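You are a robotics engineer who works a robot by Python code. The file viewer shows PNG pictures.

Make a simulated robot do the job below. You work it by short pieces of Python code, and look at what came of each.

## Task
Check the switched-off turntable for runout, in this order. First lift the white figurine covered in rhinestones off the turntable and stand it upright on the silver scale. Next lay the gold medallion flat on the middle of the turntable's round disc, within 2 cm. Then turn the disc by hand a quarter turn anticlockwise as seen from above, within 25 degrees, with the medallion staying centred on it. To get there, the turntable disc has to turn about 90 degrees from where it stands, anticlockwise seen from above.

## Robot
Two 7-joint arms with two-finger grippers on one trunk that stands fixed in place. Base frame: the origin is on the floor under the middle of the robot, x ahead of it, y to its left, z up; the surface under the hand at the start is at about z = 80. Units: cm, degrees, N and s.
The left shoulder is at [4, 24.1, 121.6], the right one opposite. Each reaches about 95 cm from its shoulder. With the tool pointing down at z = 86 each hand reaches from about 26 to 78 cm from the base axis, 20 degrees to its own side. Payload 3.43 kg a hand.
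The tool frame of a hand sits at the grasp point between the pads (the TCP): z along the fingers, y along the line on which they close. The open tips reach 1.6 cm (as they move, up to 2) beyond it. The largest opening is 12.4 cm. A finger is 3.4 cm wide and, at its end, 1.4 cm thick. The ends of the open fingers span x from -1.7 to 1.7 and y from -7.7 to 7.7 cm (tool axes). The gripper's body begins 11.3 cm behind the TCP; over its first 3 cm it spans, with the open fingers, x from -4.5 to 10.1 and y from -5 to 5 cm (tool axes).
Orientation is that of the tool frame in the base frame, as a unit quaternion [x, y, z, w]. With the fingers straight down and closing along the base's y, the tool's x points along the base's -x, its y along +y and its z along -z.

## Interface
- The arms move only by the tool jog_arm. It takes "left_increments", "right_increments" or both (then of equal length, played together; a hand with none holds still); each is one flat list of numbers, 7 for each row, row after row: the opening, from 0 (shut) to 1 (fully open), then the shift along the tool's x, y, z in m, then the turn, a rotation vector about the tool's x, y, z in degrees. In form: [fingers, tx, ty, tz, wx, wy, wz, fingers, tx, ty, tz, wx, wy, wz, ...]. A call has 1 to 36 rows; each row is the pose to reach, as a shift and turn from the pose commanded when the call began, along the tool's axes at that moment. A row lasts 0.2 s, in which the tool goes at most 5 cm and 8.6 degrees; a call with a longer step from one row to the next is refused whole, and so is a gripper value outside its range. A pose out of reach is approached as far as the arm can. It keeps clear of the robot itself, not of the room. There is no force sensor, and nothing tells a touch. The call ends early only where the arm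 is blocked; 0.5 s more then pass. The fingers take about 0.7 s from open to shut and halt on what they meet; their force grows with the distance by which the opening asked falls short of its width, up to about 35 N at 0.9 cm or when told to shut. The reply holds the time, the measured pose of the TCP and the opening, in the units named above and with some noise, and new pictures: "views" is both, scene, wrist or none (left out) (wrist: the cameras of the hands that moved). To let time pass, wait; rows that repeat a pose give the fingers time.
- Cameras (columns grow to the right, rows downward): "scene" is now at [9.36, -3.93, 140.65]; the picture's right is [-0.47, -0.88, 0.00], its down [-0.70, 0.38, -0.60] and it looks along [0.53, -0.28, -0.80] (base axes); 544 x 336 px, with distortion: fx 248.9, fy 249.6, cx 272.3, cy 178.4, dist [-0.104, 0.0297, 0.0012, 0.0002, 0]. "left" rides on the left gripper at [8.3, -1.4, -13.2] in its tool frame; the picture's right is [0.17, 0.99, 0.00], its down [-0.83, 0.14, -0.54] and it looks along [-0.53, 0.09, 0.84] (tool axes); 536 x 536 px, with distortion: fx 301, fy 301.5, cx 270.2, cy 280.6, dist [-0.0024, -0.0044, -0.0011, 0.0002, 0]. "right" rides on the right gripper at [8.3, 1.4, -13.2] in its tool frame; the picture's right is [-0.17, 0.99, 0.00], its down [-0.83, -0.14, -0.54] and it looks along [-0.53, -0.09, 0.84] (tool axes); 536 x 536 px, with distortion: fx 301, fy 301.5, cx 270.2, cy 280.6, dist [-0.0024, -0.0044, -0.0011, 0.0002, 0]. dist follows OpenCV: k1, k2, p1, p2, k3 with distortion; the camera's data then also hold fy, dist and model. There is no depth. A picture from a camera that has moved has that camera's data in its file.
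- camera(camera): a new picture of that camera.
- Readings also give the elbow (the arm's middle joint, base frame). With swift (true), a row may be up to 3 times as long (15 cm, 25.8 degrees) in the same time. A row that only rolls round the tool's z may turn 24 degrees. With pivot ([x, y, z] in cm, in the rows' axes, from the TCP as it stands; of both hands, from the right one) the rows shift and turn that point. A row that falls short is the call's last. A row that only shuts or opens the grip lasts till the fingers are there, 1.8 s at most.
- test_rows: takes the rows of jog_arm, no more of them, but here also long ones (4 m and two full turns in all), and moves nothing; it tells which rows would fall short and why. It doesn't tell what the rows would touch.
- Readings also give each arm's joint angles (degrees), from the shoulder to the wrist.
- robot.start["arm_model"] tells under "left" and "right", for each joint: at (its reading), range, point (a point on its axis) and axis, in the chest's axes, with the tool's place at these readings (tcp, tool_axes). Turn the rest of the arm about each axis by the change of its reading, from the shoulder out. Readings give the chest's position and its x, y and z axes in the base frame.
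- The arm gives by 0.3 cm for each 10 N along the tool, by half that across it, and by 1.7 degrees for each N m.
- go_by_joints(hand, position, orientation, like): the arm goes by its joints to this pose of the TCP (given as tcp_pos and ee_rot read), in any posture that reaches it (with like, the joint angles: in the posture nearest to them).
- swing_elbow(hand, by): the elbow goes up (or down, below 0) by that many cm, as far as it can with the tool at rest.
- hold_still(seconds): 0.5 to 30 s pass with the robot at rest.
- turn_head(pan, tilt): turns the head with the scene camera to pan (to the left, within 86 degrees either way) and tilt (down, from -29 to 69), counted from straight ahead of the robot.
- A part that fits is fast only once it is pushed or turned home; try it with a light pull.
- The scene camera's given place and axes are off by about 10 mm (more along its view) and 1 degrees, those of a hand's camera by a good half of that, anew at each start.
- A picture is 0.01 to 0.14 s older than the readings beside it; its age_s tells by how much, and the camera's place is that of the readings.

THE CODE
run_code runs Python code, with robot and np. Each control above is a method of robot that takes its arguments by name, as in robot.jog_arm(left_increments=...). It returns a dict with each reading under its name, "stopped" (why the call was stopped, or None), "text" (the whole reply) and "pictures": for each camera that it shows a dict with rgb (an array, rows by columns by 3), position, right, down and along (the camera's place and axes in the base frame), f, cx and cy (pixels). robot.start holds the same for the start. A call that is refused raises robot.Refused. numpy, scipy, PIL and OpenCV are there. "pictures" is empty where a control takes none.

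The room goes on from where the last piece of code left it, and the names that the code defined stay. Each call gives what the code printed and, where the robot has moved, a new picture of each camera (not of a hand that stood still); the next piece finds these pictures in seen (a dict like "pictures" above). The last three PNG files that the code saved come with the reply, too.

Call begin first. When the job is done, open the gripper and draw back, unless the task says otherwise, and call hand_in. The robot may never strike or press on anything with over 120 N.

Request:
begin()

```text
The code runs in /workdir/runs/start0.
time: 0.0
left_tcp_pos: [35.13, 53.12, 117.65]
left_ee_rot: [0.001, 1.0, -0.001, -0.001]
left_opening: 12.41
left_joint angles: [108.0, -9.7, 74.1, 105.9, 21.3, 128.3, 32.9]
left_elbow: [38.54, 20.84, 133.61]
right_tcp_pos: [46.65, -53.08, 113.81]
right_ee_rot: [0.225, 0.974, 0.0, 0.0]
right_opening: 12.42
right_joint angles: [102.4, -8.9, 78.7, 89.3, -55.7, -129.5, -10.4]
right_elbow: [39.52, -21.63, 130.25]
chest position: [-0.01, -0.04, 121.53]
chest axes: [[1.0, 0.0, 0.0], [0.0, 1.0, 0.0], [0.0, 0.0, 1.0]]
head pan, tilt: [-28.1, 52.8]
at 0 s; pictures: scene, right, left
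```

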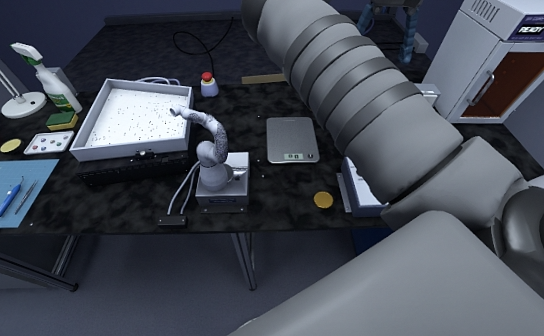

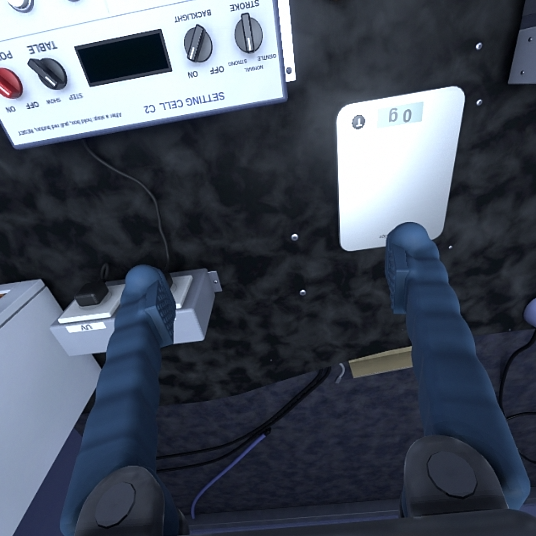

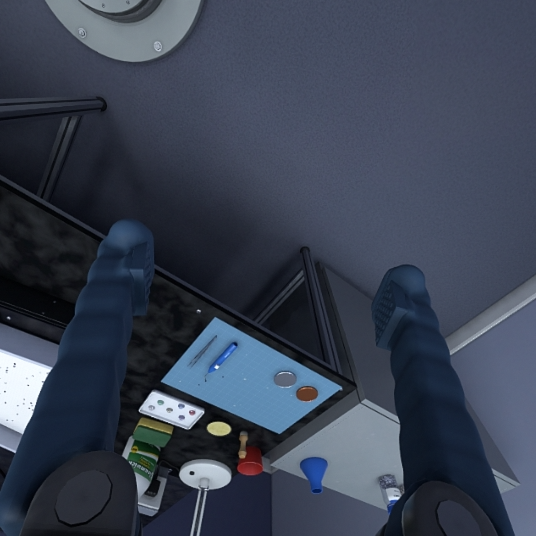

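```python
import numpy as np, cv2
from PIL import Image
print(robot.start.keys())
for k,p in robot.start['pictures'].items():
    print(k,{a:b for a,b in p.items() if a!='rgb'})
print(robot.start['arm_model'])
def save(im,name,crop=None,s=3):
    a=im
    if crop: a=a[crop[1]:crop[3],crop[0]:crop[2]]
    a=cv2.resize(a,None,fx=s,fy=s,interpolation=cv2.INTER_CUBIC)
    Image.fromarray(a).save(name)
save(robot.start['pictures']['scene']['rgb'],'s0.png',(130,70,400,250),4)
save(robot.start['pictures']['scene']['rgb'],'s1.png',None,2)
```

```text
dict_keys(['stopped', 'text', 'time', 'left_tcp_pos', 'left_ee_rot', 'left_opening', 'left_joint angles', 'left_elbow', 'right_tcp_pos', 'right_ee_rot', 'right_opening', 'right_joint angles', 'right_elbow', 'chest position', 'chest axes', 'head pan, tilt', 'pictures', 'arm_model'])
scene {'position': array([  9.36,  -3.93, 140.65]), 'right': array([-0.4705, -0.8824,  0.    ]), 'down': array([-0.7033,  0.375 , -0.6039]), 'along': array([ 0.5329, -0.2841, -0.797 ]), 'f': 248.9, 'cx': 272.3, 'cy': 178.4, 'fy': 249.6, 'dist': array([-0.104 ,  0.0297,  0.0012,  0.0002,  0.    ]), 'model': 'radial', 'age_s': 0.033}
right {'position': array([ 39.74, -48.21, 126.82]), 'right': array([5.794e-01, 8.150e-01, 6.000e-04]), 'down': array([ 0.686 , -0.488 ,  0.5397]), 'along': array([ 0.4402, -0.3123, -0.8419]), 'f': 301.0, 'cx': 270.2, 'cy': 280.6, 'fy': 301.5, 'dist': array([-0.0024, -0.0044, -0.0011,  0.0002,  0.    ]), 'model': 'radial', 'age_s': 0.036}
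left {'position': array([ 26.76,  51.72, 130.63]), 'right': array([-1.656e-01,  9.862e-01,  2.000e-04]), 'down': array([0.8305, 0.1393, 0.5394]), 'along': array([ 0.532 ,  0.0895, -0.8421]), 'f': 301.0, 'cx': 270.2, 'cy': 280.6, 'fy': 301.5, 'dist': array([-0.0024, -0.0044, -0.0011,  0.0002,  0.    ]), 'model': 'radial', 'age_s': 0.031}
{'left': {'at': [107.98, -9.7, 74.12, 105.89, 21.35, 128.34, 32.86], 'range': [[-66.0, 170.0], [-23.0, 147.0], [-147.0, 147.0], [2.0, 144.0], [-164.0, 164.0], [-164.0, 164.0], [-172.0, 172.0]], 'point': [[4.0, 16.83, 0.0], [4.0, 24.12, 0.0], [14.3, 22.27, 3.34], [38.56, 20.92, 12.11], [39.42, 31.42, 15.58], [35.12, 53.1, 20.45], [35.13, 53.1, 14.95]], 'axis': [[0.0, -1.0, 0.0], [-0.3086, 0.0, 0.9512], [-0.9376, 0.1685, -0.3042], [-0.3407, -0.2697, 0.9007], [0.1897, -0.958, -0.2151], [-0.4701, -0.7274, 0.4998], [-0.0004, -0.0002, 1.0]], 'slides': [False, False, False, False, False, False, False], 'tcp': [35.13, 53.1, -4.05], 'tool_axes': [[-1.0, 0.0002, -0.0004], [0.0002, 1.0, 0.0002], [0.0004, 0.0002, -1.0]]}, 'right': {'at': [102.45, -8.94, 78.68, 89.26, -55.75, -129.54, -10.42], 'range': [[-66.0, 170.0], [-23.0, 147.0], [-147.0, 147.0], [2.0, 144.0], [-164.0, 164.0], [-164.0, 164.0], [-172.0, 172.0]], 'point': [[4.0, -16.84, 0.0], [4.0, -24.13, 0.0], [14.6, -22.42, 2.34], [39.66, -21.46, 8.5], [43.94, -31.22, 11.58], [46.63, -53.09, 16.72], [46.63, -53.09, 11.22]], 'axis': [[0.0, -1.0, 0.0], [0.2156, 0.0, -0.9765], [0.9646, 0.1554, 0.2129], [0.2412, -0.1939, -0.9509], [0.1189, -0.9665, 0.2273], [-0.5124, -0.6981, -0.5001], [0.0, -0.0001, -1.0]], 'slides': [False, False, False, False, False, False, False], 'tcp': [46.63, -53.09, -7.78], 'tool_axes': [[-0.8998, 0.4362, 0.0], [0.4362, 0.8998, -0.0001], [0.0, -0.0001, -1.0]]}}
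at 0 s; pictures: s0.png, s1.png
```

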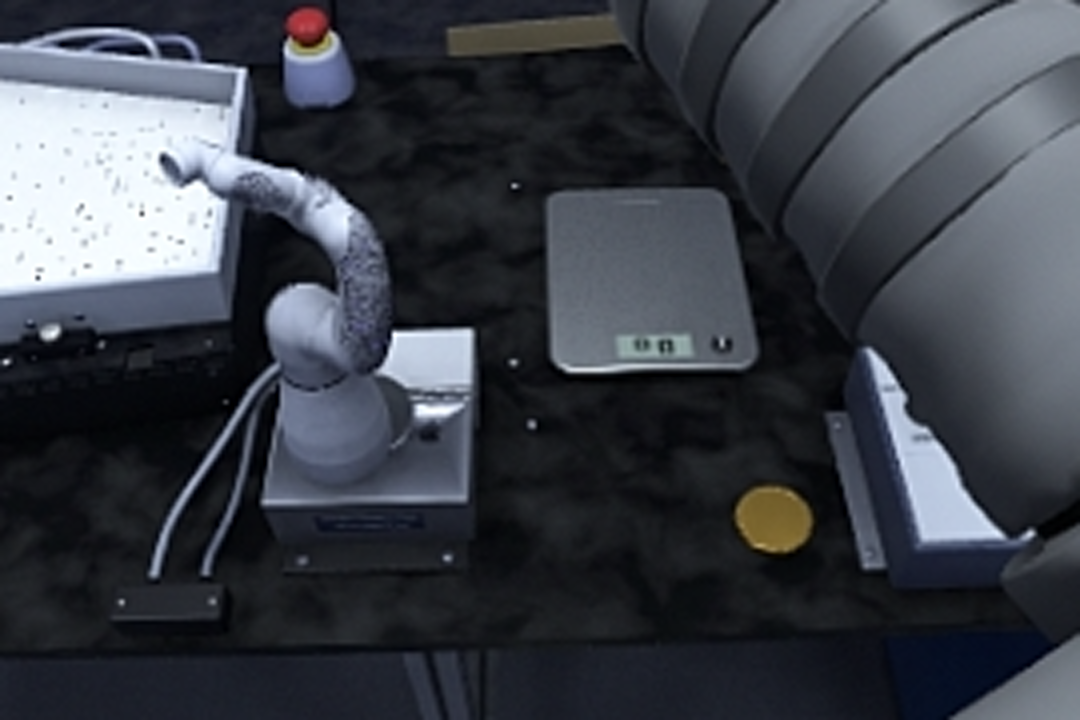

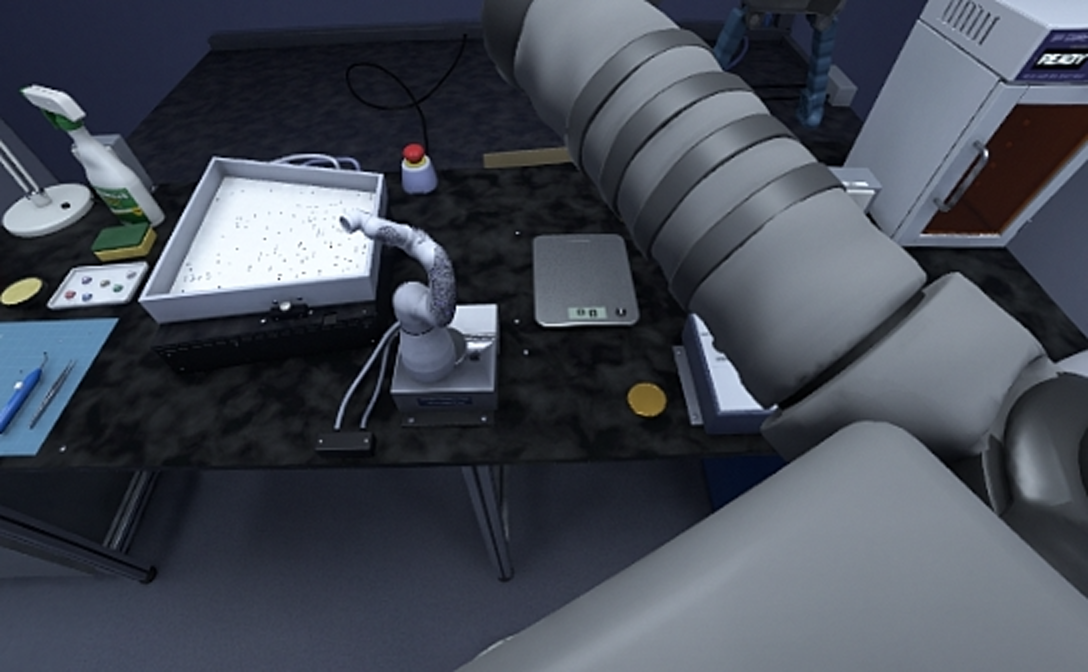

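```python
from scipy.spatial.transform import Rotation as R
np.set_printoptions(precision=2,suppress=True)
def ray(p,u,v):
    K=np.array([[p['f'],0,p['cx']],[0,p['fy'],p['cy']],[0,0,1.]])
    n=cv2.undistortPoints(np.array([[[u,v]]],float),K,np.array(p['dist'],float))[0,0]
    d=n[0]*np.array(p['right'])+n[1]*np.array(p['down'])+np.array(p['along'])
    return np.array(p['position'],float),d/np.linalg.norm(d)
def onz(p,u,v,z):
    o,d=ray(p,u,v); return o+d*(z-o[2])/d[2]
def proj(p,X):
    X=np.atleast_2d(np.array(X,float))-np.array(p['position'])
    c=np.stack([X@p['right'],X@p['down'],X@p['along']],1)
    K=np.array([[p['f'],0,p['cx']],[0,p['fy'],p['cy']],[0,0,1.]])
    return cv2.projectPoints(c,np.zeros(3),np.zeros(3),K,np.array(p['dist'],float))[0][:,0]
def tri(obs):
    A=np.zeros((3,3));b=np.zeros(3)
    for p,u,v in obs:
        o,d=ray(p,u,v);M=np.eye(3)-np.outer(d,d);A+=M;b+=M@o
    X=np.linalg.solve(A,b)
    return X,[round(float(np.linalg.norm(proj(p,X)[0]-[u,v])),1) for p,u,v in obs]
S0=robot.start['pictures']['scene'];R0=robot.start['pictures']['right'];L0=robot.start['pictures']['left']
def z4(x,y): return 130+x/4-0.4,70+y/4-0.4
for n,(x,y) in dict(medal=(773,519),sc1=(548,195),sc2=(725,188),sc3=(760,368),sc4=(553,372),b1=(283,573),b2=(466,570),edge1=(0,657),edge2=(870,632)).items():
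    print(n,onz(S0,*z4(x,y),80))
print(tri([(S0,*z4(760,368)),(R0,337,104)]),tri([(S0,*z4(553,372)),(R0,465,88)]),tri([(S0,*z4(725,188)),(R0,342,250)]))
print(tri([(S0,*z4(515,186)),(R0,451,247)]),tri([(S0,*z4(514,362)),(R0,479,102)]),tri([(S0,*z4(532,425)),(R0,479,46)]))
```

```text
medal [ 36.37 -34.87  80.  ]
sc1 [ 75.92 -36.98  80.  ]
sc2 [ 69.   -52.36  80.  ]
sc3 [ 48.72 -42.26  80.  ]
sc4 [ 56.19 -27.28  80.  ]
b1 [48.75 -2.15 80.  ]
b2 [ 43.   -13.61  80.  ]
edge1 [51.55 17.3  80.  ]
edge2 [ 25.85 -35.52  80.  ]
(array([ 46.99, -41.69,  81.45]), [2.6, 6.4]) (array([ 55.02, -27.21,  80.6 ]), [2.0, 4.9]) (array([ 66.42, -51.28,  81.5 ]), [2.5, 5.6])
(array([ 78.73, -35.43,  78.8 ]), [2.3, 5.2]) (array([ 58.33, -25.43,  79.26]), [2.4, 5.8]) (array([ 51.93, -23.8 ,  79.33]), [2.2, 5.4])
at 0 s; pictures: none, as the robot has not moved
```

```python
last={'r':robot.start}
def upd(r):
    last['r']=r; return r
def meas(h):
    r=last['r']; return np.array(r[h+'_tcp_pos'],float),R.from_quat(r[h+'_ee_rot'])
cmd={h:meas(h) for h in('left','right')}
grip={'left':1.0,'right':1.0}
BASE=R.from_matrix(np.diag([-1.,1,-1]))
def ori(yaw=0,tilt=0,roll=0):
    return R.from_euler('z',yaw,degrees=True)*R.from_euler('y',-tilt,degrees=True)*BASE*R.from_euler('z',roll,degrees=True)
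def rows_for(h,poses,gs):
    p0,r0=cmd[h]; out=[]
    for (p,r),g in zip(poses,gs):
        out+= [float(g)]+list(r0.inv().apply(np.array(p)-p0)/100)+list(np.degrees((r0.inv()*r).as_rotvec()))
    return [float(x) for x in out]
def interp(a,b,step=3.5,ang=7,ease=True):
    p0,r0=a;p1,r1=b;p1=np.array(p1,float)
    rv=(r0.inv()*r1).as_rotvec()
    n=max(1,int(np.ceil(max(np.linalg.norm(p1-p0)/step,np.degrees(np.linalg.norm(rv))/ang))))
    ts=np.arange(1,n+1)/n
    if ease and n>1:
        ts=np.concatenate([[0.4/n],(np.arange(1,n)+0.0)/n,[1-0.35/n],[1]])
    return [(p0+(p1-p0)*t,r0*R.from_rotvec(rv*t)) for t in ts]
def report(h):
    r=last['r'];p,q=meas(h)
    print(h,'pos',p,'err',p-cmd[h][0],'rot err',np.degrees((q*cmd[h][1].inv()).as_rotvec()),'open',r[h+'_opening'],'J',r[h+'_joint angles'],'elb',r[h+'_elbow'],'t',r['time'],'STOP' if r['stopped'] else '',r['stopped'] or '')
def play(h,poses,gs=None,views=None,quiet=False):
    if gs is None: gs=[grip[h]]*len(poses)
    for i in range(0,len(poses),36):
        ch=poses[i:i+36]
        kw={h+'_increments':rows_for(h,ch,gs[i:i+36])}
        if views and i+36>=len(poses): kw['views']=views
        r=upd(robot.jog_arm(**kw))
        cmd[h]=(np.array(ch[-1][0],float),ch[-1][1]); grip[h]=gs[i:i+36][-1]
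        if r['stopped']:
            report(h); print(r['text']); cmd[h]=meas(h); return r
    if not quiet: report(h)
    return r
def move(h,p=None,r=None,step=3.5,ang=7,views=None,quiet=False):
    if p is None:p=cmd[h][0]
    if r is None:r=cmd[h][1]
    return play(h,interp(cmd[h],(p,r),step,ang),views=views,quiet=quiet)
def test(h,targets):
    r=robot.test_rows(**{h+'_increments':rows_for(h,targets,[grip[h]]*len(targets))})
    print(r['text'])
def setgrip(h,g,n=2,views=None):
    return play(h,[cmd[h]]*n,[g]*n,views=views)
def cam(c):
    r=robot.camera(camera=c); return r['pictures'][c]
test('left',[(np.array([42,28,124.]),ori(-70,10))])
```

```text
left hand would fall short: row 1 (row 1: the arm would meet the robot's body; short by 2.5 cm and 7.0 degrees; another posture of the arm reaches the last pose)
at 0 s; pictures: scene
```

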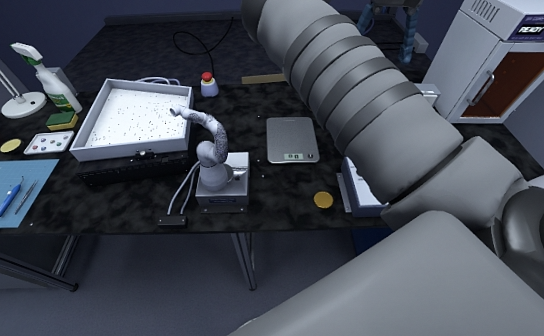

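```python
AM=robot.start['arm_model'];CH=np.array([0,0,121.55])
from scipy.optimize import least_squares
def fk(h,q,allpts=False):
    m=AM[h];Rm=np.eye(3);t=np.zeros(3);pts=[]
    for i in range(7):
        p=np.array(m['point'][i]);a=np.array(m['axis'][i]);a=a/np.linalg.norm(a)
        pts.append(Rm@p+t+CH)
        Ri=R.from_rotvec(a*np.radians(q[i]-m['at'][i])).as_matrix()
        t=Rm@(p-Ri@p)+t;Rm=Rm@Ri
    P=Rm@np.array(m['tcp'])+t+CH;Q=Rm@np.array(m['tool_axes']).T
    return (P,R.from_matrix(Q),np.array(pts)) if allpts else (P,R.from_matrix(Q))
def ik(h,p,r,q0,w=0.003):
    rg=np.array(AM[h]['range'])
    q0=np.clip(q0,rg[:,0]+3.1,rg[:,1]-3.1)
    def f(q):
        P,Q=fk(h,q);return np.concatenate([P-p,np.degrees((Q*r.inv()).as_rotvec())*.5,w*(q-q0)])
    s=least_squares(f,q0,bounds=(rg[:,0]+3,rg[:,1]-3),max_nfev=60)
    return s.x,np.linalg.norm(s.fun[:6])
def iks(h,p,r,n=14):
    rg=np.array(AM[h]['range']);rs=np.random.RandomState(0)
    for i in range(n):
        q,e=ik(h,np.array(p,float),r,rs.uniform(rg[:,0],rg[:,1])*0.7)
        if e<0.3:
            pts=fk(h,q,True)[2];print(q.round(0),'elb',pts[3].round(0),'wr',pts[5].round(0))
print(fk('left',robot.start['left_joint angles'])[0])
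iks('left',[42,28,118],ori(-60,10))
for p,r in [([42,35,120],ori(-60,10)),([48,30,118],ori(-70,10)),([50,35,115],ori(-80,15))]:
    test('left',[(np.array(p,float),r)])
for p,r in [([42,-28,122],ori(40,0)),([45,-35,118],ori(70,10))]:
    test('right',[(np.array(p,float),r)])
```

```text
[ 35.09  53.11 117.52]
[ -7. 144.  14. 117. -53.  73. 125.] elb [ 11.  45. 151.] wr [ 40.  32. 142.]
[ -7. 144.  14. 117. -53.  73. 125.] elb [ 11.  45. 151.] wr [ 40.  32. 142.]
[ 139.   63. -113.  117.  155. -109.   27.] elb [ 18.  56. 135.] wr [ 40.  32. 142.]
[-13. 132.  27. 117. 159. -84.   2.] elb [ 12.  50. 146.] wr [ 40.  32. 142.]
[-14. 131.  29. 117. -71.  85. 134.] elb [ 13.  51. 145.] wr [ 40.  32. 142.]
[  90.   60.  -52.  117. -132.  148.  122.] elb [ 24.  55. 123.] wr [ 40.  32. 142.]
every row is in reach
every row is in reach
every row is in reach
right hand would fall short: row 1 (row 1: the arm would meet the robot's body; short by 6.6 cm and 16.0 degrees; another posture of the arm reaches the last pose)
every row is in reach
at 0 s; pictures: scene
```

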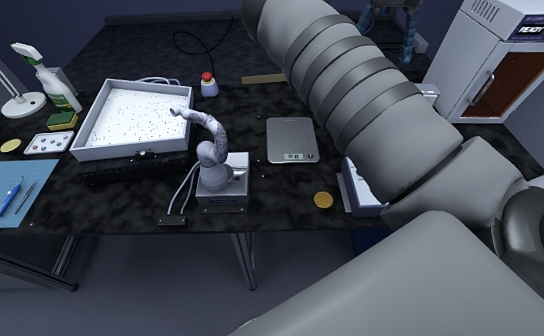

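```python
r=move('left',[48,32,118],ori(-70,10))
r=move('right',[45,-37,118],ori(70,10))
```

```text
left pos [ 47.97  32.06 117.82] err [-0.03  0.06 -0.18] rot err [0.35 0.1  0.1 ] open 12.41 J [153.0, -17.0, 142.2, 102.7, 16.2, 85.1, 38.6] elb [22.46, 15.31, 152.21] t 4.0  
right pos [ 44.96 -37.02 118.01] err [-0.04 -0.02  0.01] rot err [-0.03  0.02  0.22] open 12.42 J [150.4, -16.4, 132.1, 104.8, -110.5, -89.2, -101.1] elb [23.18, -16.17, 151.72] t 8.7
at 9 s; pictures: scene, right, left
```

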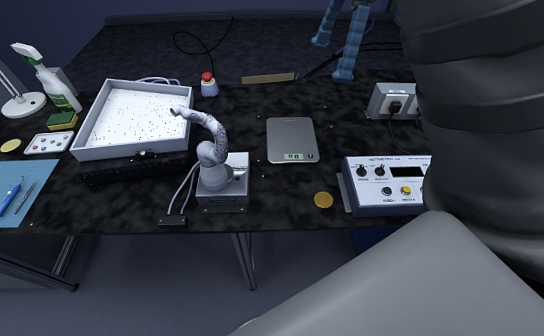

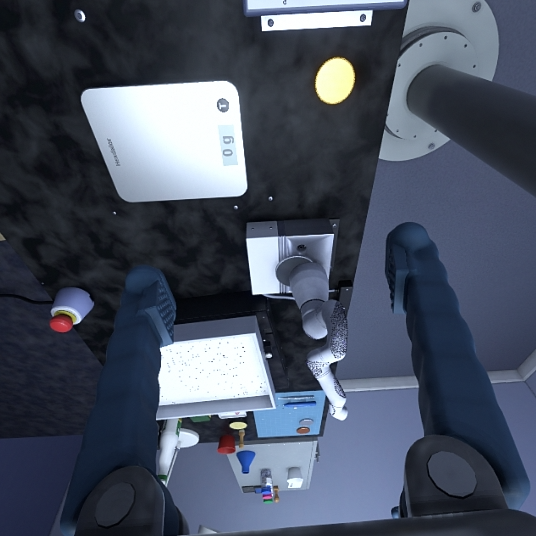

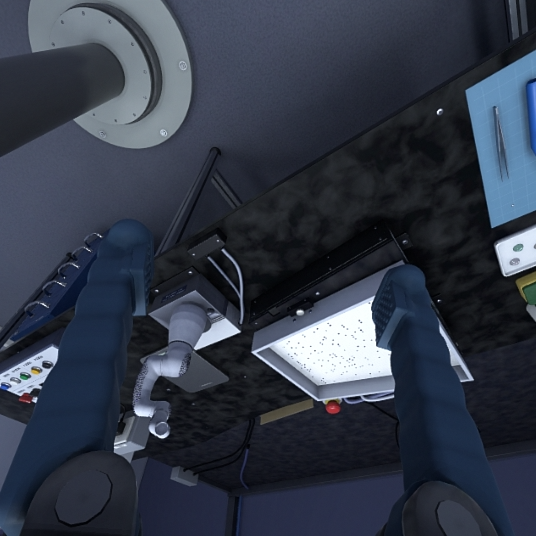

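```python
S1,R1,L1=seen['scene'],seen['right'],seen['left']
def grid(p,name,crop,s=5,gamma=1.0,pts=None,tick=10):
    im=p['rgb'] if isinstance(p,dict) else p
    a=im[crop[1]:crop[3],crop[0]:crop[2]]
    if gamma!=1: a=(255*(a/255.)**gamma).astype(np.uint8)
    a=np.ascontiguousarray(cv2.resize(a,None,fx=s,fy=s,interpolation=cv2.INTER_CUBIC))
    for u in range((crop[0]//tick+1)*tick,crop[2],tick):
        x=int((u-crop[0]+.5)*s);cv2.line(a,(x,0),(x,8),(255,255,0),1)
        if u%(2*tick)==0:cv2.putText(a,str(u),(x-12,20),0,.4,(255,255,0),1)
    for v in range((crop[1]//tick+1)*tick,crop[3],tick):
        y=int((v-crop[1]+.5)*s);cv2.line(a,(0,y),(8,y),(255,255,0),1)
        if v%(2*tick)==0:cv2.putText(a,str(v),(10,y+4),0,.4,(255,255,0),1)
    if pts is not None:
        for u,v in pts:
            cv2.circle(a,(int((u-crop[0]+.5)*s),int((v-crop[1]+.5)*s)),2,(255,0,0),-1)
    Image.fromarray(a).save(name)
grid(R1,'a.png',(220,200,380,440),4,0.8)
grid(L1,'b.png',(110,240,270,450),5,0.8)
grid(S1,'c.png',(150,90,270,230),7,0.8)
```

```text
at 9 s; pictures: a.png, b.png, c.png
```

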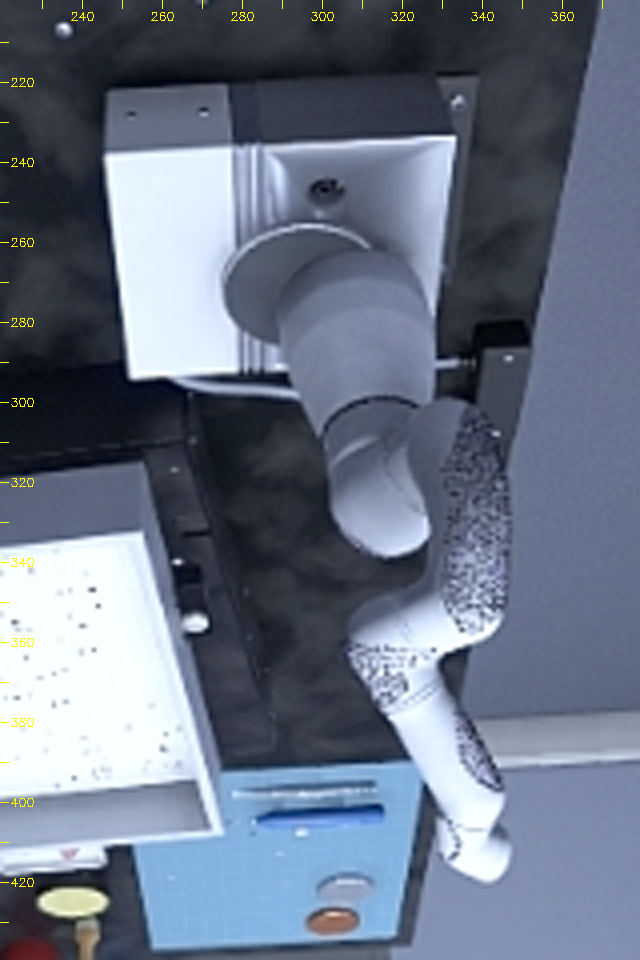

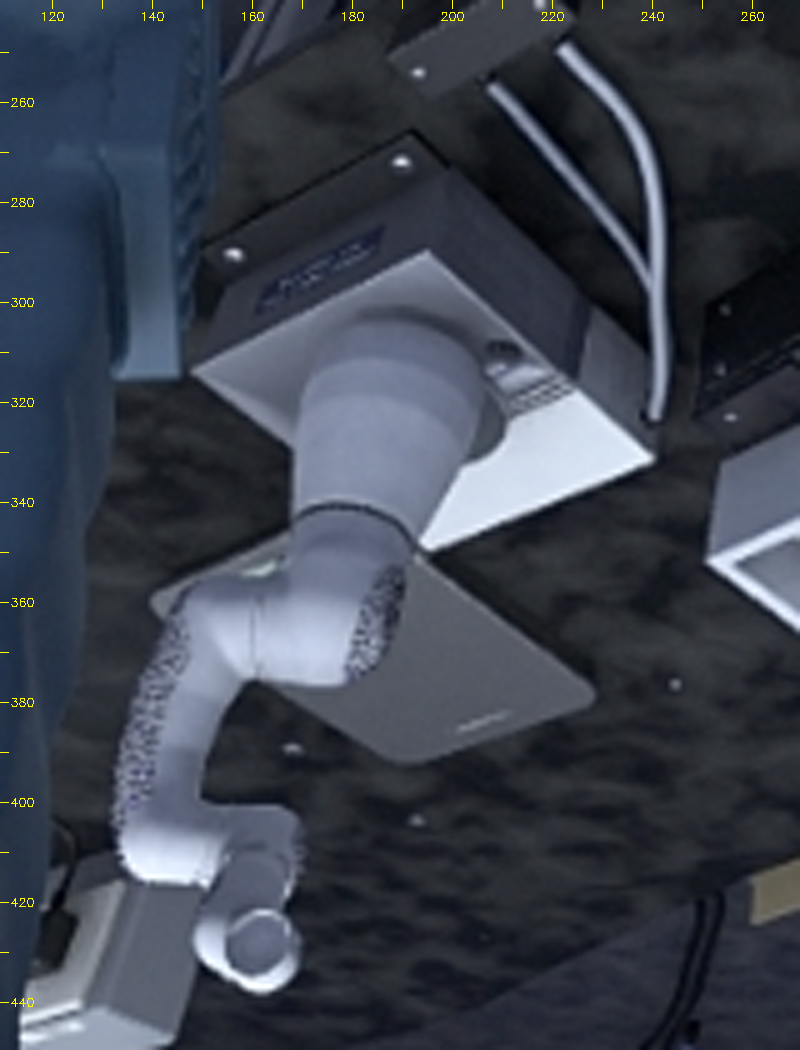

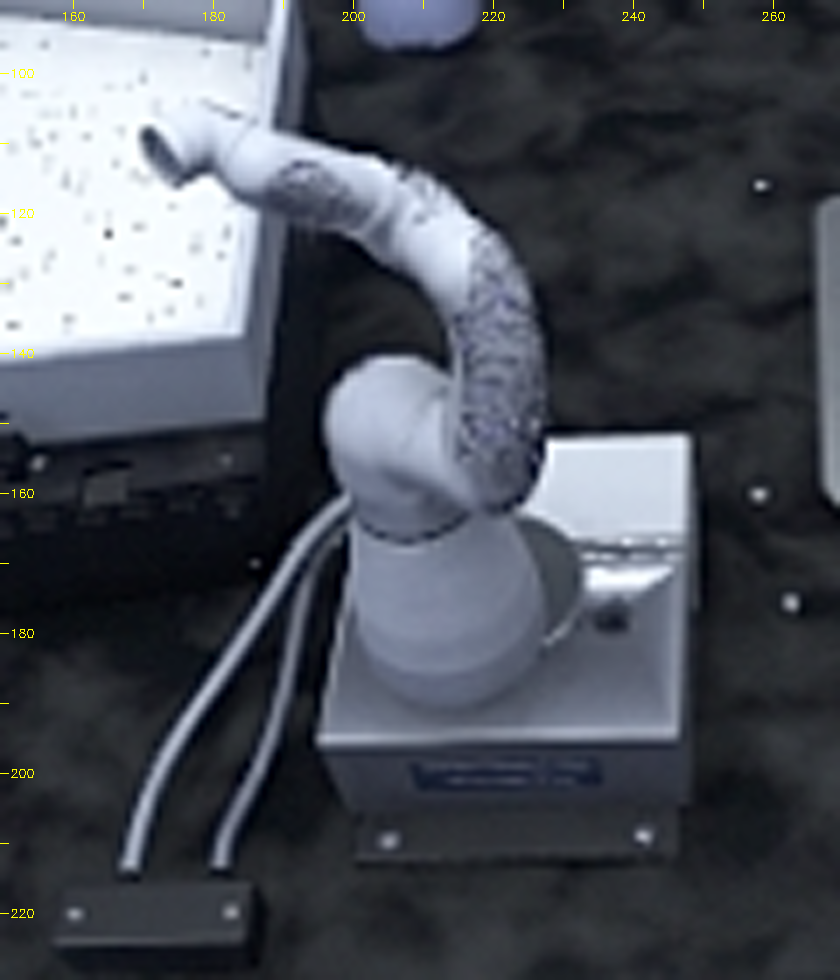

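```python
P={
'box_front_right':[(R1,333,234),(L1,147.5,313.7),(S1,246.5,194.7)],
'box_back_right':[(R1,245.7,237.5),(L1,194.5,350),(S1,248,152)],
'box_back_left':[(R1,251.7,294),(L1,240.3,331.3)],
'box_front_left':[(L1,195,289.7),(S1,195,195.7)],
'screwR':[(R1,334,224.7),(L1,156,290.3),(S1,241.5,209)],
'tip':[(R1,337,415),(L1,161,428),(S1,172,112)],
'ring':[(R1,313,309),(L1,180,351),(S1,208,158)],
}
for k,o in P.items():
    print(k,tri(o), tri([x for x in o if x[0] is not S1]) if len(o)==3 else '')
print('medal',tri([(R1,335,80),(S1,323,199.3)]),onz(R1,335,80,80.3))
for z in (86,87,88,89,90):
    print(z,[onz(R1,u,v,z) for u,v in [(275.3,271),(296,255.5),(312,261),(288,285)]])
```

```text
box_front_right (array([ 43.61, -15.01,  86.63]), [2.3, 2.6, 1.6]) (array([ 43.47, -15.28,  86.51]), [2.4, 1.9])
box_back_right (array([ 56.87, -21.87,  86.89]), [2.8, 2.0, 2.3]) (array([ 56.71, -22.39,  86.81]), [1.3, 0.9])
box_back_left (array([ 63.17, -10.13,  86.54]), [0.6, 0.5]) 
box_front_left (array([49.61, -2.63, 86.9 ]), [0.9, 0.7]) 
screwR (array([ 43.26, -12.96,  81.34]), [2.0, 2.4, 1.9]) (array([ 43.07, -13.25,  81.15]), [1.8, 1.5])
tip (array([ 51.44,  -5.27, 111.88]), [4.2, 4.0, 2.0]) (array([ 51.43,  -6.28, 111.96]), [2.5, 2.2])
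ring (array([51.37, -9.45, 96.25]), [2.9, 1.8, 2.4]) (array([ 51.25, -10.07,  96.16]), [0.1, 0.0])
medal (array([ 35.4 , -34.48,  81.33]), [4.0, 1.7]) [ 34.92 -34.51  80.3 ]
86 [array([ 56.5, -12.6,  86. ]), array([ 51.47, -13.95,  86.  ]), array([ 49.46, -11.28,  86.  ]), array([56.08, -8.09, 86.  ])]
87 [array([ 56.13, -13.38,  87.  ]), array([ 51.21, -14.7 ,  87.  ]), array([ 49.25, -12.09,  87.  ]), array([55.71, -8.97, 87.  ])]
88 [array([ 55.75, -14.16,  88.  ]), array([ 50.95, -15.44,  88.  ]), array([ 49.03, -12.89,  88.  ]), array([55.34, -9.85, 88.  ])]
89 [array([ 55.37, -14.94,  89.  ]), array([ 50.69, -16.19,  89.  ]), array([ 48.82, -13.7 ,  89.  ]), array([ 54.98, -10.74,  89.  ])]
90 [array([ 55.  , -15.72,  90.  ]), array([ 50.43, -16.94,  90.  ]), array([ 48.6 , -14.51,  90.  ]), array([ 54.61, -11.62,  90.  ])]
at 9 s; pictures: none, as the robot has not moved
```

```python
test('right',[(np.array([44,-30,105.]),ori(66,35)),(np.array([44,-27,93.]),ori(66,45))])
iks('right',[44,-27,93],ori(66,45))
print('grasp');iks('right',[51.5,-10.5,93],ori(62,60,180))
print('grasp0');iks('right',[51.5,-10.5,93],ori(62,45,0))
print('place');iks('right',[61,-39.5,86],ori(30,60,180))
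```

```text
every row is in reach
[ 16.  80. -29. 122. -91.  54. 123.] elb [  9. -60. 115.] wr [ 37. -43. 110.]
[ 59.  85. -77. 122. -82.  45. 122.] elb [ 10. -60. 119.] wr [ 37. -43. 110.]
[ 39.  84. -56. 122. 120. -48. -32.] elb [  9. -60. 118.] wr [ 37. -43. 110.]
[  3.  72. -11. 122. 116. -65. -23.] elb [  8. -59. 110.] wr [ 37. -43. 110.]
[ 102.  -20.  123.  122.  -27. -131. -120.] elb [ 39. -14. 127.] wr [ 37. -43. 110.]
[ -38.  129.   -5.  122. -144.  -23. -128.] elb [ 21. -53. 138.] wr [ 37. -43. 110.]
[   2.   44.    9.  122.  116. -104.   -8.] elb [  8. -50.  96.] wr [ 37. -43. 110.]
[-38. 128.  -5. 122.  22.  22.  44.] elb [ 20. -53. 137.] wr [ 37. -43. 110.]
[ 102.  -20.  123.  122.  -27. -131. -120.] elb [ 39. -14. 127.] wr [ 37. -43. 110.]
[  1.  50.   6. 122. 115. -96. -10.] elb [  7. -52.  98.] wr [ 37. -43. 110.]
[  -0.   63.   -2.  122. -110.   78.  119.] elb [  7. -57. 105.] wr [ 37. -43. 110.]
[ 121.   -2.  144.  122.  -61.  -90. -145.] elb [ 37. -25. 138.] wr [ 37. -43. 110.]
grasp
[  31.   54.  -45.  118. -114.   45.  -32.] elb [ 18. -53. 103.] wr [ 42. -29. 105.]
[  74.   62.  -99.  118. -104.   16.  -14.] elb [ 23. -55. 116.] wr [ 42. -29. 105.]
[  97.   57. -128.  118.    5.   -2. -106.] elb [ 26. -53. 122.] wr [ 42. -29. 105.]
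[  44.   60.  -62.  118. -109.   34.  -26.] elb [ 20. -54. 107.] wr [ 42. -29. 105.]
[ 100.   56. -131.  118.  -53.   -3.  -46.] elb [ 27. -53. 123.] wr [ 42. -29. 105.]
[  36.   57.  -52.  118. -112.   41.  -30.] elb [ 18. -53. 105.] wr [ 42. -29. 105.]
[  61.   62.  -83.  118. -105.   24.  -19.] elb [ 21. -55. 112.] wr [ 42. -29. 105.]
[  12.   26.  -10.  118. -138.   85.  -58.] elb [ 14. -40.  90.] wr [ 42. -29. 105.]
[  67.   62.  -91.  118. -104.   20.  -17.] elb [ 22. -55. 114.] wr [ 42. -29. 105.]
[  13.   32.  -15.  118. -132.   77.  -52.] elb [ 14. -43.  92.] wr [ 42. -29. 105.]
grasp0
[  29.   40.  -31.  119. -139.   85.  141.] elb [ 21. -47.  98.] wr [ 43. -26. 110.]
[  67.   58.  -82.  119. -117.   48.  166.] elb [ 25. -53. 113.] wr [ 43. -26. 110.]
[ 19.  -3.   5. 119. 161. 145.  79.] elb [ 19. -22.  88.] wr [ 43. -26. 110.]
[ 59.  57. -72. 119.  88. -53.  11.] elb [ 24. -53. 111.] wr [ 43. -26. 110.]
[ 35.  46. -40. 119.  90. -76.  11.] elb [ 21. -49. 101.] wr [ 43. -26. 110.]
[  20.   21.  -12.  119.   92. -112.   11.] elb [ 19. -37.  90.] wr [ 43. -26. 110.]
[ 109.   49. -135.  119. -109.   15. -169.] elb [ 29. -50. 128.] wr [ 43. -26. 110.]
[ 26.  35. -25. 119.  91. -93.  11.] elb [ 20. -44.  95.] wr [ 43. -26. 110.]
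[ 49.  54. -59. 119.  89. -62.  11.] elb [ 23. -52. 107.] wr [ 43. -26. 110.]
[ 27.  38. -28. 119.  91. -89.  11.] elb [ 20. -45.  96.] wr [ 43. -26. 110.]
[  23.   30.  -20.  119. -150.  100.  130.] elb [ 19. -42.  93.] wr [ 43. -26. 110.]
[ 29.  40. -31. 119.  91. -85.  11.] elb [ 21. -47.  98.] wr [ 43. -26. 110.]
place
[ 18.  68. -37.  95. -86.  23. -43.] elb [ 11. -57. 107.] wr [ 43. -50.  98.]
[ 36.  73. -61.  95. -68.  13. -50.] elb [ 13. -58. 112.] wr [ 43. -50.  98.]
[ 30.  72. -54.  95. 114. -15. 141.] elb [ 13. -58. 111.] wr [ 43. -50.  98.]
[  70.  -13.  103.   95.   32. -131.  110.] elb [ 38. -19. 108.] wr [ 43. -50.  98.]
[ 62.  74. -94.  95. -15.   7. -93.] elb [ 15. -59. 115.] wr [ 43. -50.  98.]
[ 45.  74. -73.  95. -54.  10. -60.] elb [ 14. -59. 113.] wr [ 43. -50.  98.]
[ 20.  68. -39.  95. -85.  21. -43.] elb [ 11. -57. 108.] wr [ 43. -50.  98.]
[ 22.  69. -42.  95. -83.  20. -43.] elb [ 12. -58. 108.] wr [ 43. -50.  98.]
[  81.   73. -118.   95. -134.   -9.   38.] elb [ 17. -58. 118.] wr [ 43. -50.  98.]
[   6.   35.    9.   95. -126.   65.  -60.] elb [ 10. -46.  92.] wr [ 43. -50.  98.]
[100.   7. 144.  95. -22. -97.  59.] elb [ 40. -31. 125.] wr [ 43. -50.  98.]
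[  91.   71. -132.   95. -114.  -13.   24.] elb [ 18. -58. 120.] wr [ 43. -50.  98.]
[   6.   33.   11.   95. -129.   68.  -62.] elb [ 10. -45.  92.] wr [ 43. -50.  98.]
at 9 s; pictures: scene
```

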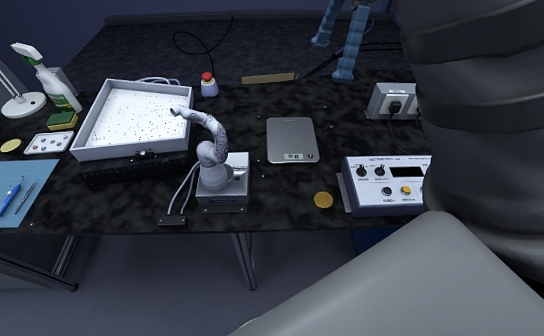

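```python
for n,(u,v) in dict(ovenFL=(446,123),ovenFR=(503,124),ovenBL=(420,90),ctrlFL=(353,216),ctrlBL=(343,185)).items(): print(n,onz(S0,u,v,80))
r=move('right',[50,-48,122],ori(10,20))
r=upd(robot.turn_head(pan=-50,tilt=40))
```

```text
ovenFL [ 41.93 -98.48  80.  ]
ovenFR [  30.47 -120.8    80.  ]
ovenBL [  62.56 -107.09   80.  ]
ctrlFL [ 27.86 -39.18  80.  ]
ctrlBL [ 37.67 -43.23  80.  ]
right pos [ 50.07 -48.1  122.09] err [ 0.07 -0.1   0.09] rot err [0.09 0.01 0.04] open 12.42 J [146.8, -8.9, 121.0, 96.8, -101.9, -82.7, -55.8] elb [25.26, -21.06, 151.3] t 11.3
at 13 s; pictures: scene, right
```

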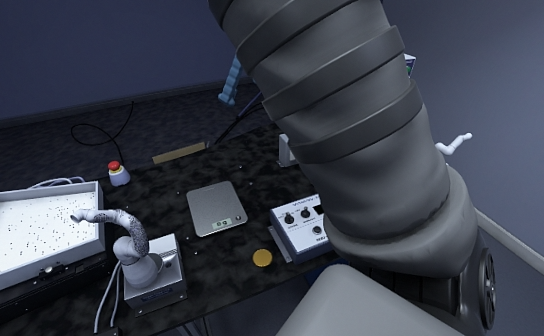

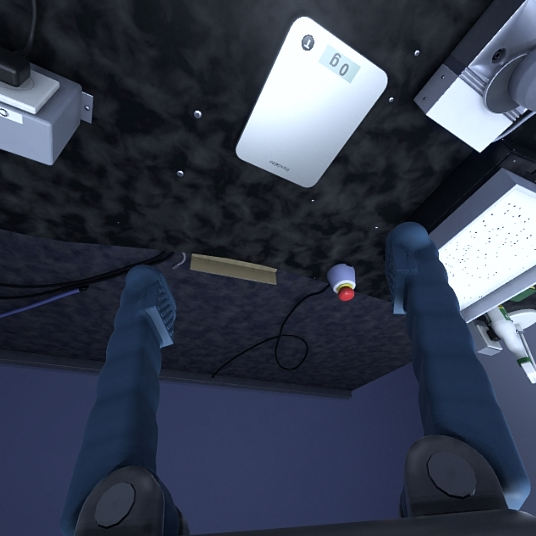

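```python
q0=np.array(last['r']['right_joint angles'])
tp,tr=np.array([52,-48,122.]),ori(30,40)
for guess in ([50,70,-60,100,-100,50,130],[50,70,-60,100,90,-50,-20]):
    q1,e=ik('right',tp,tr,np.array(guess,float));print(q1,e)
    for t in np.linspace(0,1,7):
        Pp,Q,pts=fk('right',q0+(q1-q0)*t,True);print('  ',Pp.round(0),pts[3].round(0),pts[5].round(0))
```

```text
[  78.74   83.33  -45.55   98.14 -108.26  101.32  136.36] 0.002831218908121458
   [ 50. -48. 122.] [ 25. -21. 151.] [ 42. -50. 145.]
   [ 31. -79. 123.] [ 29. -31. 147.] [ 27. -64. 142.]
   [ -1. -88. 140.] [ 31. -40. 141.] [ 13. -68. 146.]
   [-10. -72. 170.] [ 29. -48. 135.] [  6. -63. 154.]
   [ 16. -49. 183.] [ 25. -54. 129.] [ 13. -56. 160.]
   [ 49. -41. 161.] [ 19. -58. 125.] [ 27. -53. 156.]
   [ 52. -48. 122.] [ 11. -60. 122.] [ 38. -56. 141.]
[  79.55   83.43  -46.48   98.15  134.56 -101.14   19.03] 0.004230234900456113
   [ 50. -48. 122.] [ 25. -21. 151.] [ 42. -50. 145.]
   [ 44. -71. 126.] [ 29. -31. 147.] [ 27. -64. 143.]
   [ 26. -88. 140.] [ 30. -40. 141.] [ 12. -68. 146.]
   [ 16. -84. 163.] [ 29. -48. 135.] [  6. -63. 154.]
   [ 31. -66. 173.] [ 25. -54. 129.] [ 13. -56. 160.]
   [ 52. -53. 154.] [ 19. -58. 125.] [ 27. -52. 156.]
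   [ 52. -48. 122.] [ 11. -60. 122.] [ 38. -56. 141.]
at 13 s; pictures: none, as the robot has not moved
```

```python
def gbj(h,p,r,like):
    try:
        rr=upd(robot.go_by_joints(hand=h,position=[float(x) for x in p],orientation=[float(x) for x in r.as_quat()],like=[float(x) for x in like]))
    except robot.Refused as e:
        print('refused',e);return None
    cmd[h]=(np.array(p,float),r);report(h);return rr
q1,e=ik('right',tp,tr,np.array([50,70,-60,100,-100,50,130.]))
rr=gbj('right',tp,tr,q1)
r=upd(robot.turn_head(pan=-28,tilt=50))
```

```text
refused it found no way there; nothing moved
at 14 s; pictures: scene
```

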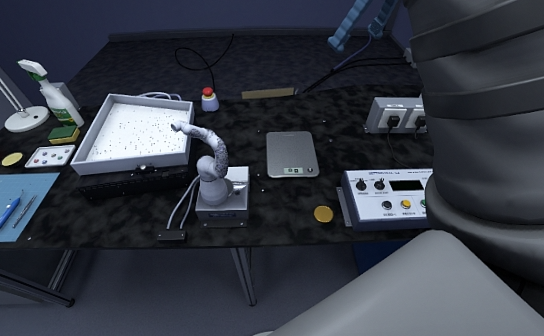

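```python
tp,tr=np.array([74,-50,128.]),ori(0,70)
test('right',[(tp,tr)])
q,e=ik('right',tp,tr,np.array(last['r']['right_joint angles']));print(q,e)
rg=np.array(AM['right']['range'])
for j3 in range(int(q[2]),-110,-20):
    def f(x):
        Pp,Q=fk('right',x);return np.concatenate([Pp-tp,np.degrees((Q*tr.inv()).as_rotvec())*.5,[x[2]-j3]])
    q=least_squares(f,q).x;print(q.round(0),fk('right',q,True)[2][3].round(0))
```

```text
every row is in reach
[134.8   -2.94 128.8   85.41 -45.04 -60.8  -85.19] 0.002943913125040746
[134.  -3. 128.  85. -44. -62. -85.] [ 32. -24. 146.]
[121. -11. 108.  85. -27. -79. -68.] [ 36. -20. 139.]
[106. -13.  88.  85. -10. -92. -50.] [ 39. -19. 132.]
[  92.  -10.   68.   85.    9. -103.  -32.] [ 41. -21. 124.]
[  78.   -1.   48.   85.   28. -110.  -12.] [ 40. -26. 116.]
[  67.   13.   28.   85.   47. -108.    6.] [ 38. -34. 110.]
[ 61.  31.   8.  85.  61. -98.  20.] [ 33. -43. 109.]
[ 62.  47. -12.  85.  70. -83.  29.] [ 28. -50. 112.]
[ 69.  58. -32.  85.  75. -70.  34.] [ 24. -54. 117.]
[ 81.  64. -52.  85.  78. -61.  36.] [ 22. -56. 121.]
[ 94.  67. -72.  85.  80. -53.  38.] [ 21. -57. 124.]
[109.  68. -92.  85.  81. -47.  40.] [ 20. -57. 127.]
at 14 s; pictures: scene
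```

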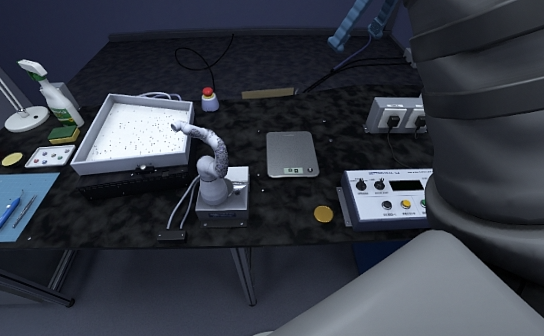

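```python
tp,tr=np.array([72,-56,132.]),ori(0,70)
test('right',[(tp,tr)])
r=move('right',tp,tr,step=4,ang=8)
q1,e=ik('right',tp,tr,np.array([69,58,-32,85,75,-70,34.]));print(q1,e)
rr=gbj('right',tp,tr,q1)
```

```text
every row is in reach
right pos [ 71.99 -55.96 132.03] err [-0.01  0.04  0.03] rot err [0.12 0.2  0.23] open 12.42 J [139.6, 5.8, 128.7, 78.2, -57.4, -60.8, -80.3] elb [28.88, -30.05, 147.9] t 16.2  
[ 73.99  60.27 -29.44  78.12  83.17 -73.81  24.44] 0.000766751225354531
refused it found no way there; nothing moved
at 16 s; pictures: scene, right
```

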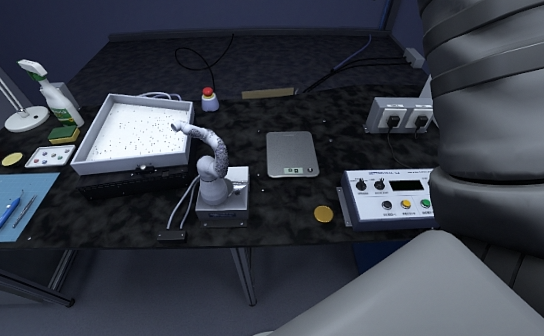

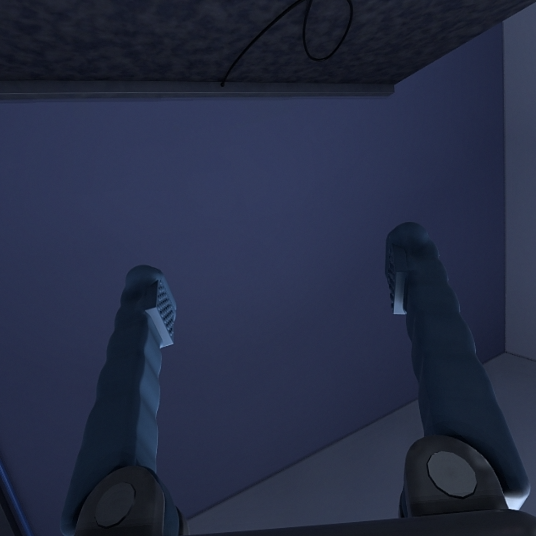

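```python
def swingq(h,q,tp,tr,j3):
    def f(x):
        Pp,Q=fk(h,x);return np.concatenate([Pp-tp,np.degrees((Q*tr.inv()).as_rotvec())*.5,[x[2]-j3]])
    for s in np.linspace(q[2],j3,6)[1:]:
        j3=s;q=least_squares(f,q).x
    return q
for j3 in (90,50,15,-15,-45):
    q=swingq('right',np.array(last['r']['right_joint angles']),tp,tr,j3);print(q.round(0),fk('right',q,True)[2][3])
    if gbj('right',tp,tr,q) is None: break
```

```text
[113.  -4.  90.  78. -16. -94. -51.] [ 37.9  -24.82 135.74]
right pos [ 71.9  -55.95 131.99] err [-0.1   0.05 -0.01] rot err [ 0.23  0.04 -0.12] open 12.42 J [111.9, -3.9, 88.8, 78.1, -14.6, -94.6, -49.7] elb [38.28, -24.68, 135.54] t 17.8  
[  85.    6.   50.   78.   30. -113.  -13.] [ 40.17 -30.6  120.53]
right pos [ 71.98 -55.96 132.04] err [-0.02  0.04  0.04] rot err [ 0.16 -0.05 -0.03] open 12.42 J [111.1, -3.8, 87.9, 78.2, -13.3, -95.5, -49.0] elb [38.07, -24.88, 134.96] t 18.4  
[  69.   31.   15.   78.   63. -104.   14.] [ 33.9  -43.8  113.17]
right pos [ 71.97 -55.97 132.07] err [-0.03  0.03  0.07] rot err [ 0.16 -0.05 -0.03] open 12.42 J [111.1, -3.8, 87.9, 78.2, -13.2, -95.5, -49.0] elb [38.07, -24.88, 134.96] t 18.7  
[ 69.  53. -15.  78.  79. -83.  23.] [ 26.12 -53.   116.19]
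refused it found no way there; nothing moved
at 19 s; pictures: scene
```

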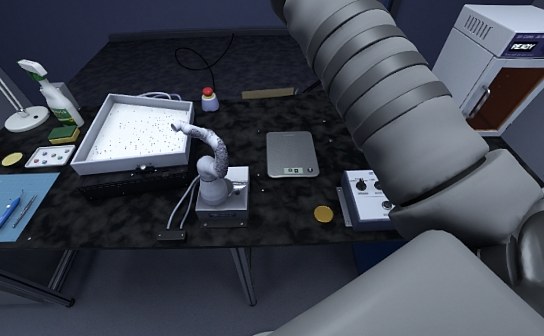

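```python
r=upd(robot.swing_elbow(hand='right',by=-25));report('right');print(r['text'])
```

```text
right pos [ 72.05 -55.95 132.02] err [0.05 0.05 0.02] rot err [ 0.1   0.2  -0.35] open 12.42 J [68.8, 30.9, 15.1, 78.2, 62.9, -104.6, 14.2] elb [33.8, -43.7, 113.35] t 21.0  
time: 21.0
left_tcp_pos: [47.94, 32.15, 117.66]
left_ee_rot: [0.572, 0.816, -0.049, 0.069]
left_opening: 12.41
left_joint angles: [153.1, -16.9, 142.2, 102.7, 16.3, 85.1, 38.5]
left_elbow: [22.13, 15.27, 152.21]
right_tcp_pos: [72.05, -55.95, 132.02]
right_ee_rot: [0.003, 0.82, -0.001, 0.572]
right_opening: 12.42
right_joint angles: [68.8, 30.9, 15.1, 78.2, 62.9, -104.6, 14.2]
right_elbow: [33.8, -43.7, 113.35]
right hand out of reach, approached as far as the arm can: row 1
chest position: [-0.01, -0.04, 121.53]
chest axes: [[1.0, 0.0001, 0.0], [-0.0001, 1.0, 0.0], [0.0, 0.0, 1.0]]
head pan, tilt: [-28.1, 49.9]
at 21 s; pictures: scene
```

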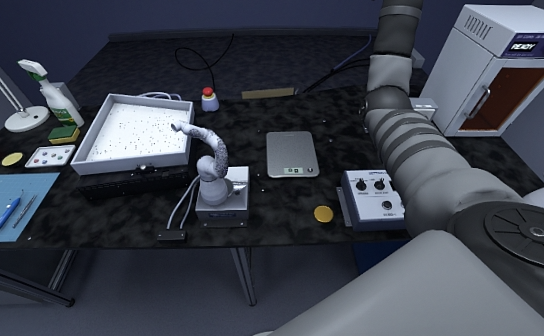

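```python
q=swingq('right',np.array(last['r']['right_joint angles']),tp,tr,-25);print(q.round(0),fk('right',q,True)[2][3])
gbj('right',tp,tr,q)
```

```text
[ 72.  58. -25.  78.  82. -76.  24.] [ 24.21 -54.63 117.99]
right pos [ 72.05 -56.   132.06] err [0.05 0.   0.06] rot err [ 0.09 -0.05  0.07] open 12.42 J [72.0, 58.4, -24.9, 78.2, 81.9, -76.2, 24.1] elb [24.28, -54.89, 118.06] t 23.1
at 23 s; pictures: scene
```

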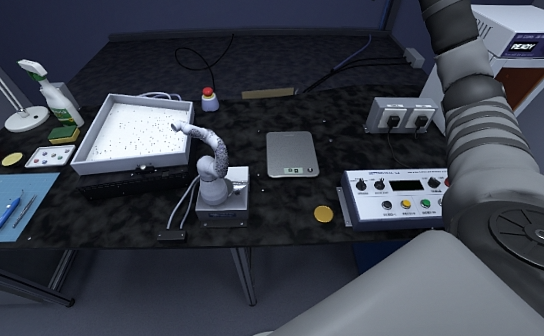

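```python
test('right',[(np.array([55,-35,108.]),ori(50,45)),(np.array([48,-28,96.]),ori(72,45))])
r=move('right',[55,-35,108.],ori(50,45),views='wrist');Ra=r['pictures']['right']
r=move('right',[48,-28,96.],ori(72,45))
```

```text
every row is in reach
right pos [ 55.09 -34.98 108.14] err [0.09 0.02 0.14] rot err [-0.23 -0.26 -0.06] open 12.42 J [41.2, 72.9, -25.0, 107.0, 123.9, -81.6, -1.8] elb [14.22, -58.58, 114.34] t 26.1  
right pos [ 48.02 -27.91  95.83] err [ 0.02  0.09 -0.17] rot err [-0.08 -0.13  0.07] open 12.42 J [24.4, 69.8, -25.4, 111.8, 126.4, -76.0, -26.9] elb [12.27, -58.12, 110.09] t 27.9
at 28 s; pictures: scene, right
```

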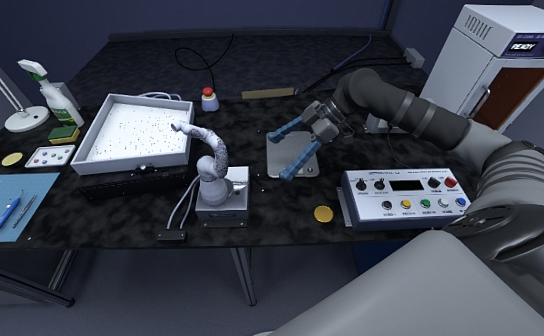

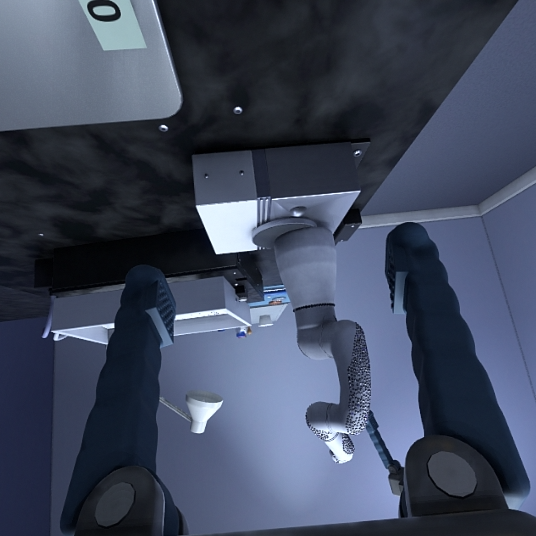

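```python
Rb=seen['right'];Sb=seen['scene']
grid(Rb,'a.png',(230,180,390,330),6,0.8)
grid(Rb,'b.png',(270,280,390,480),5,0.8)
grid(Ra,'c.png',(0,0,536,536),2,0.8,tick=20)
```

```text
at 28 s; pictures: a.png, b.png, c.png
```

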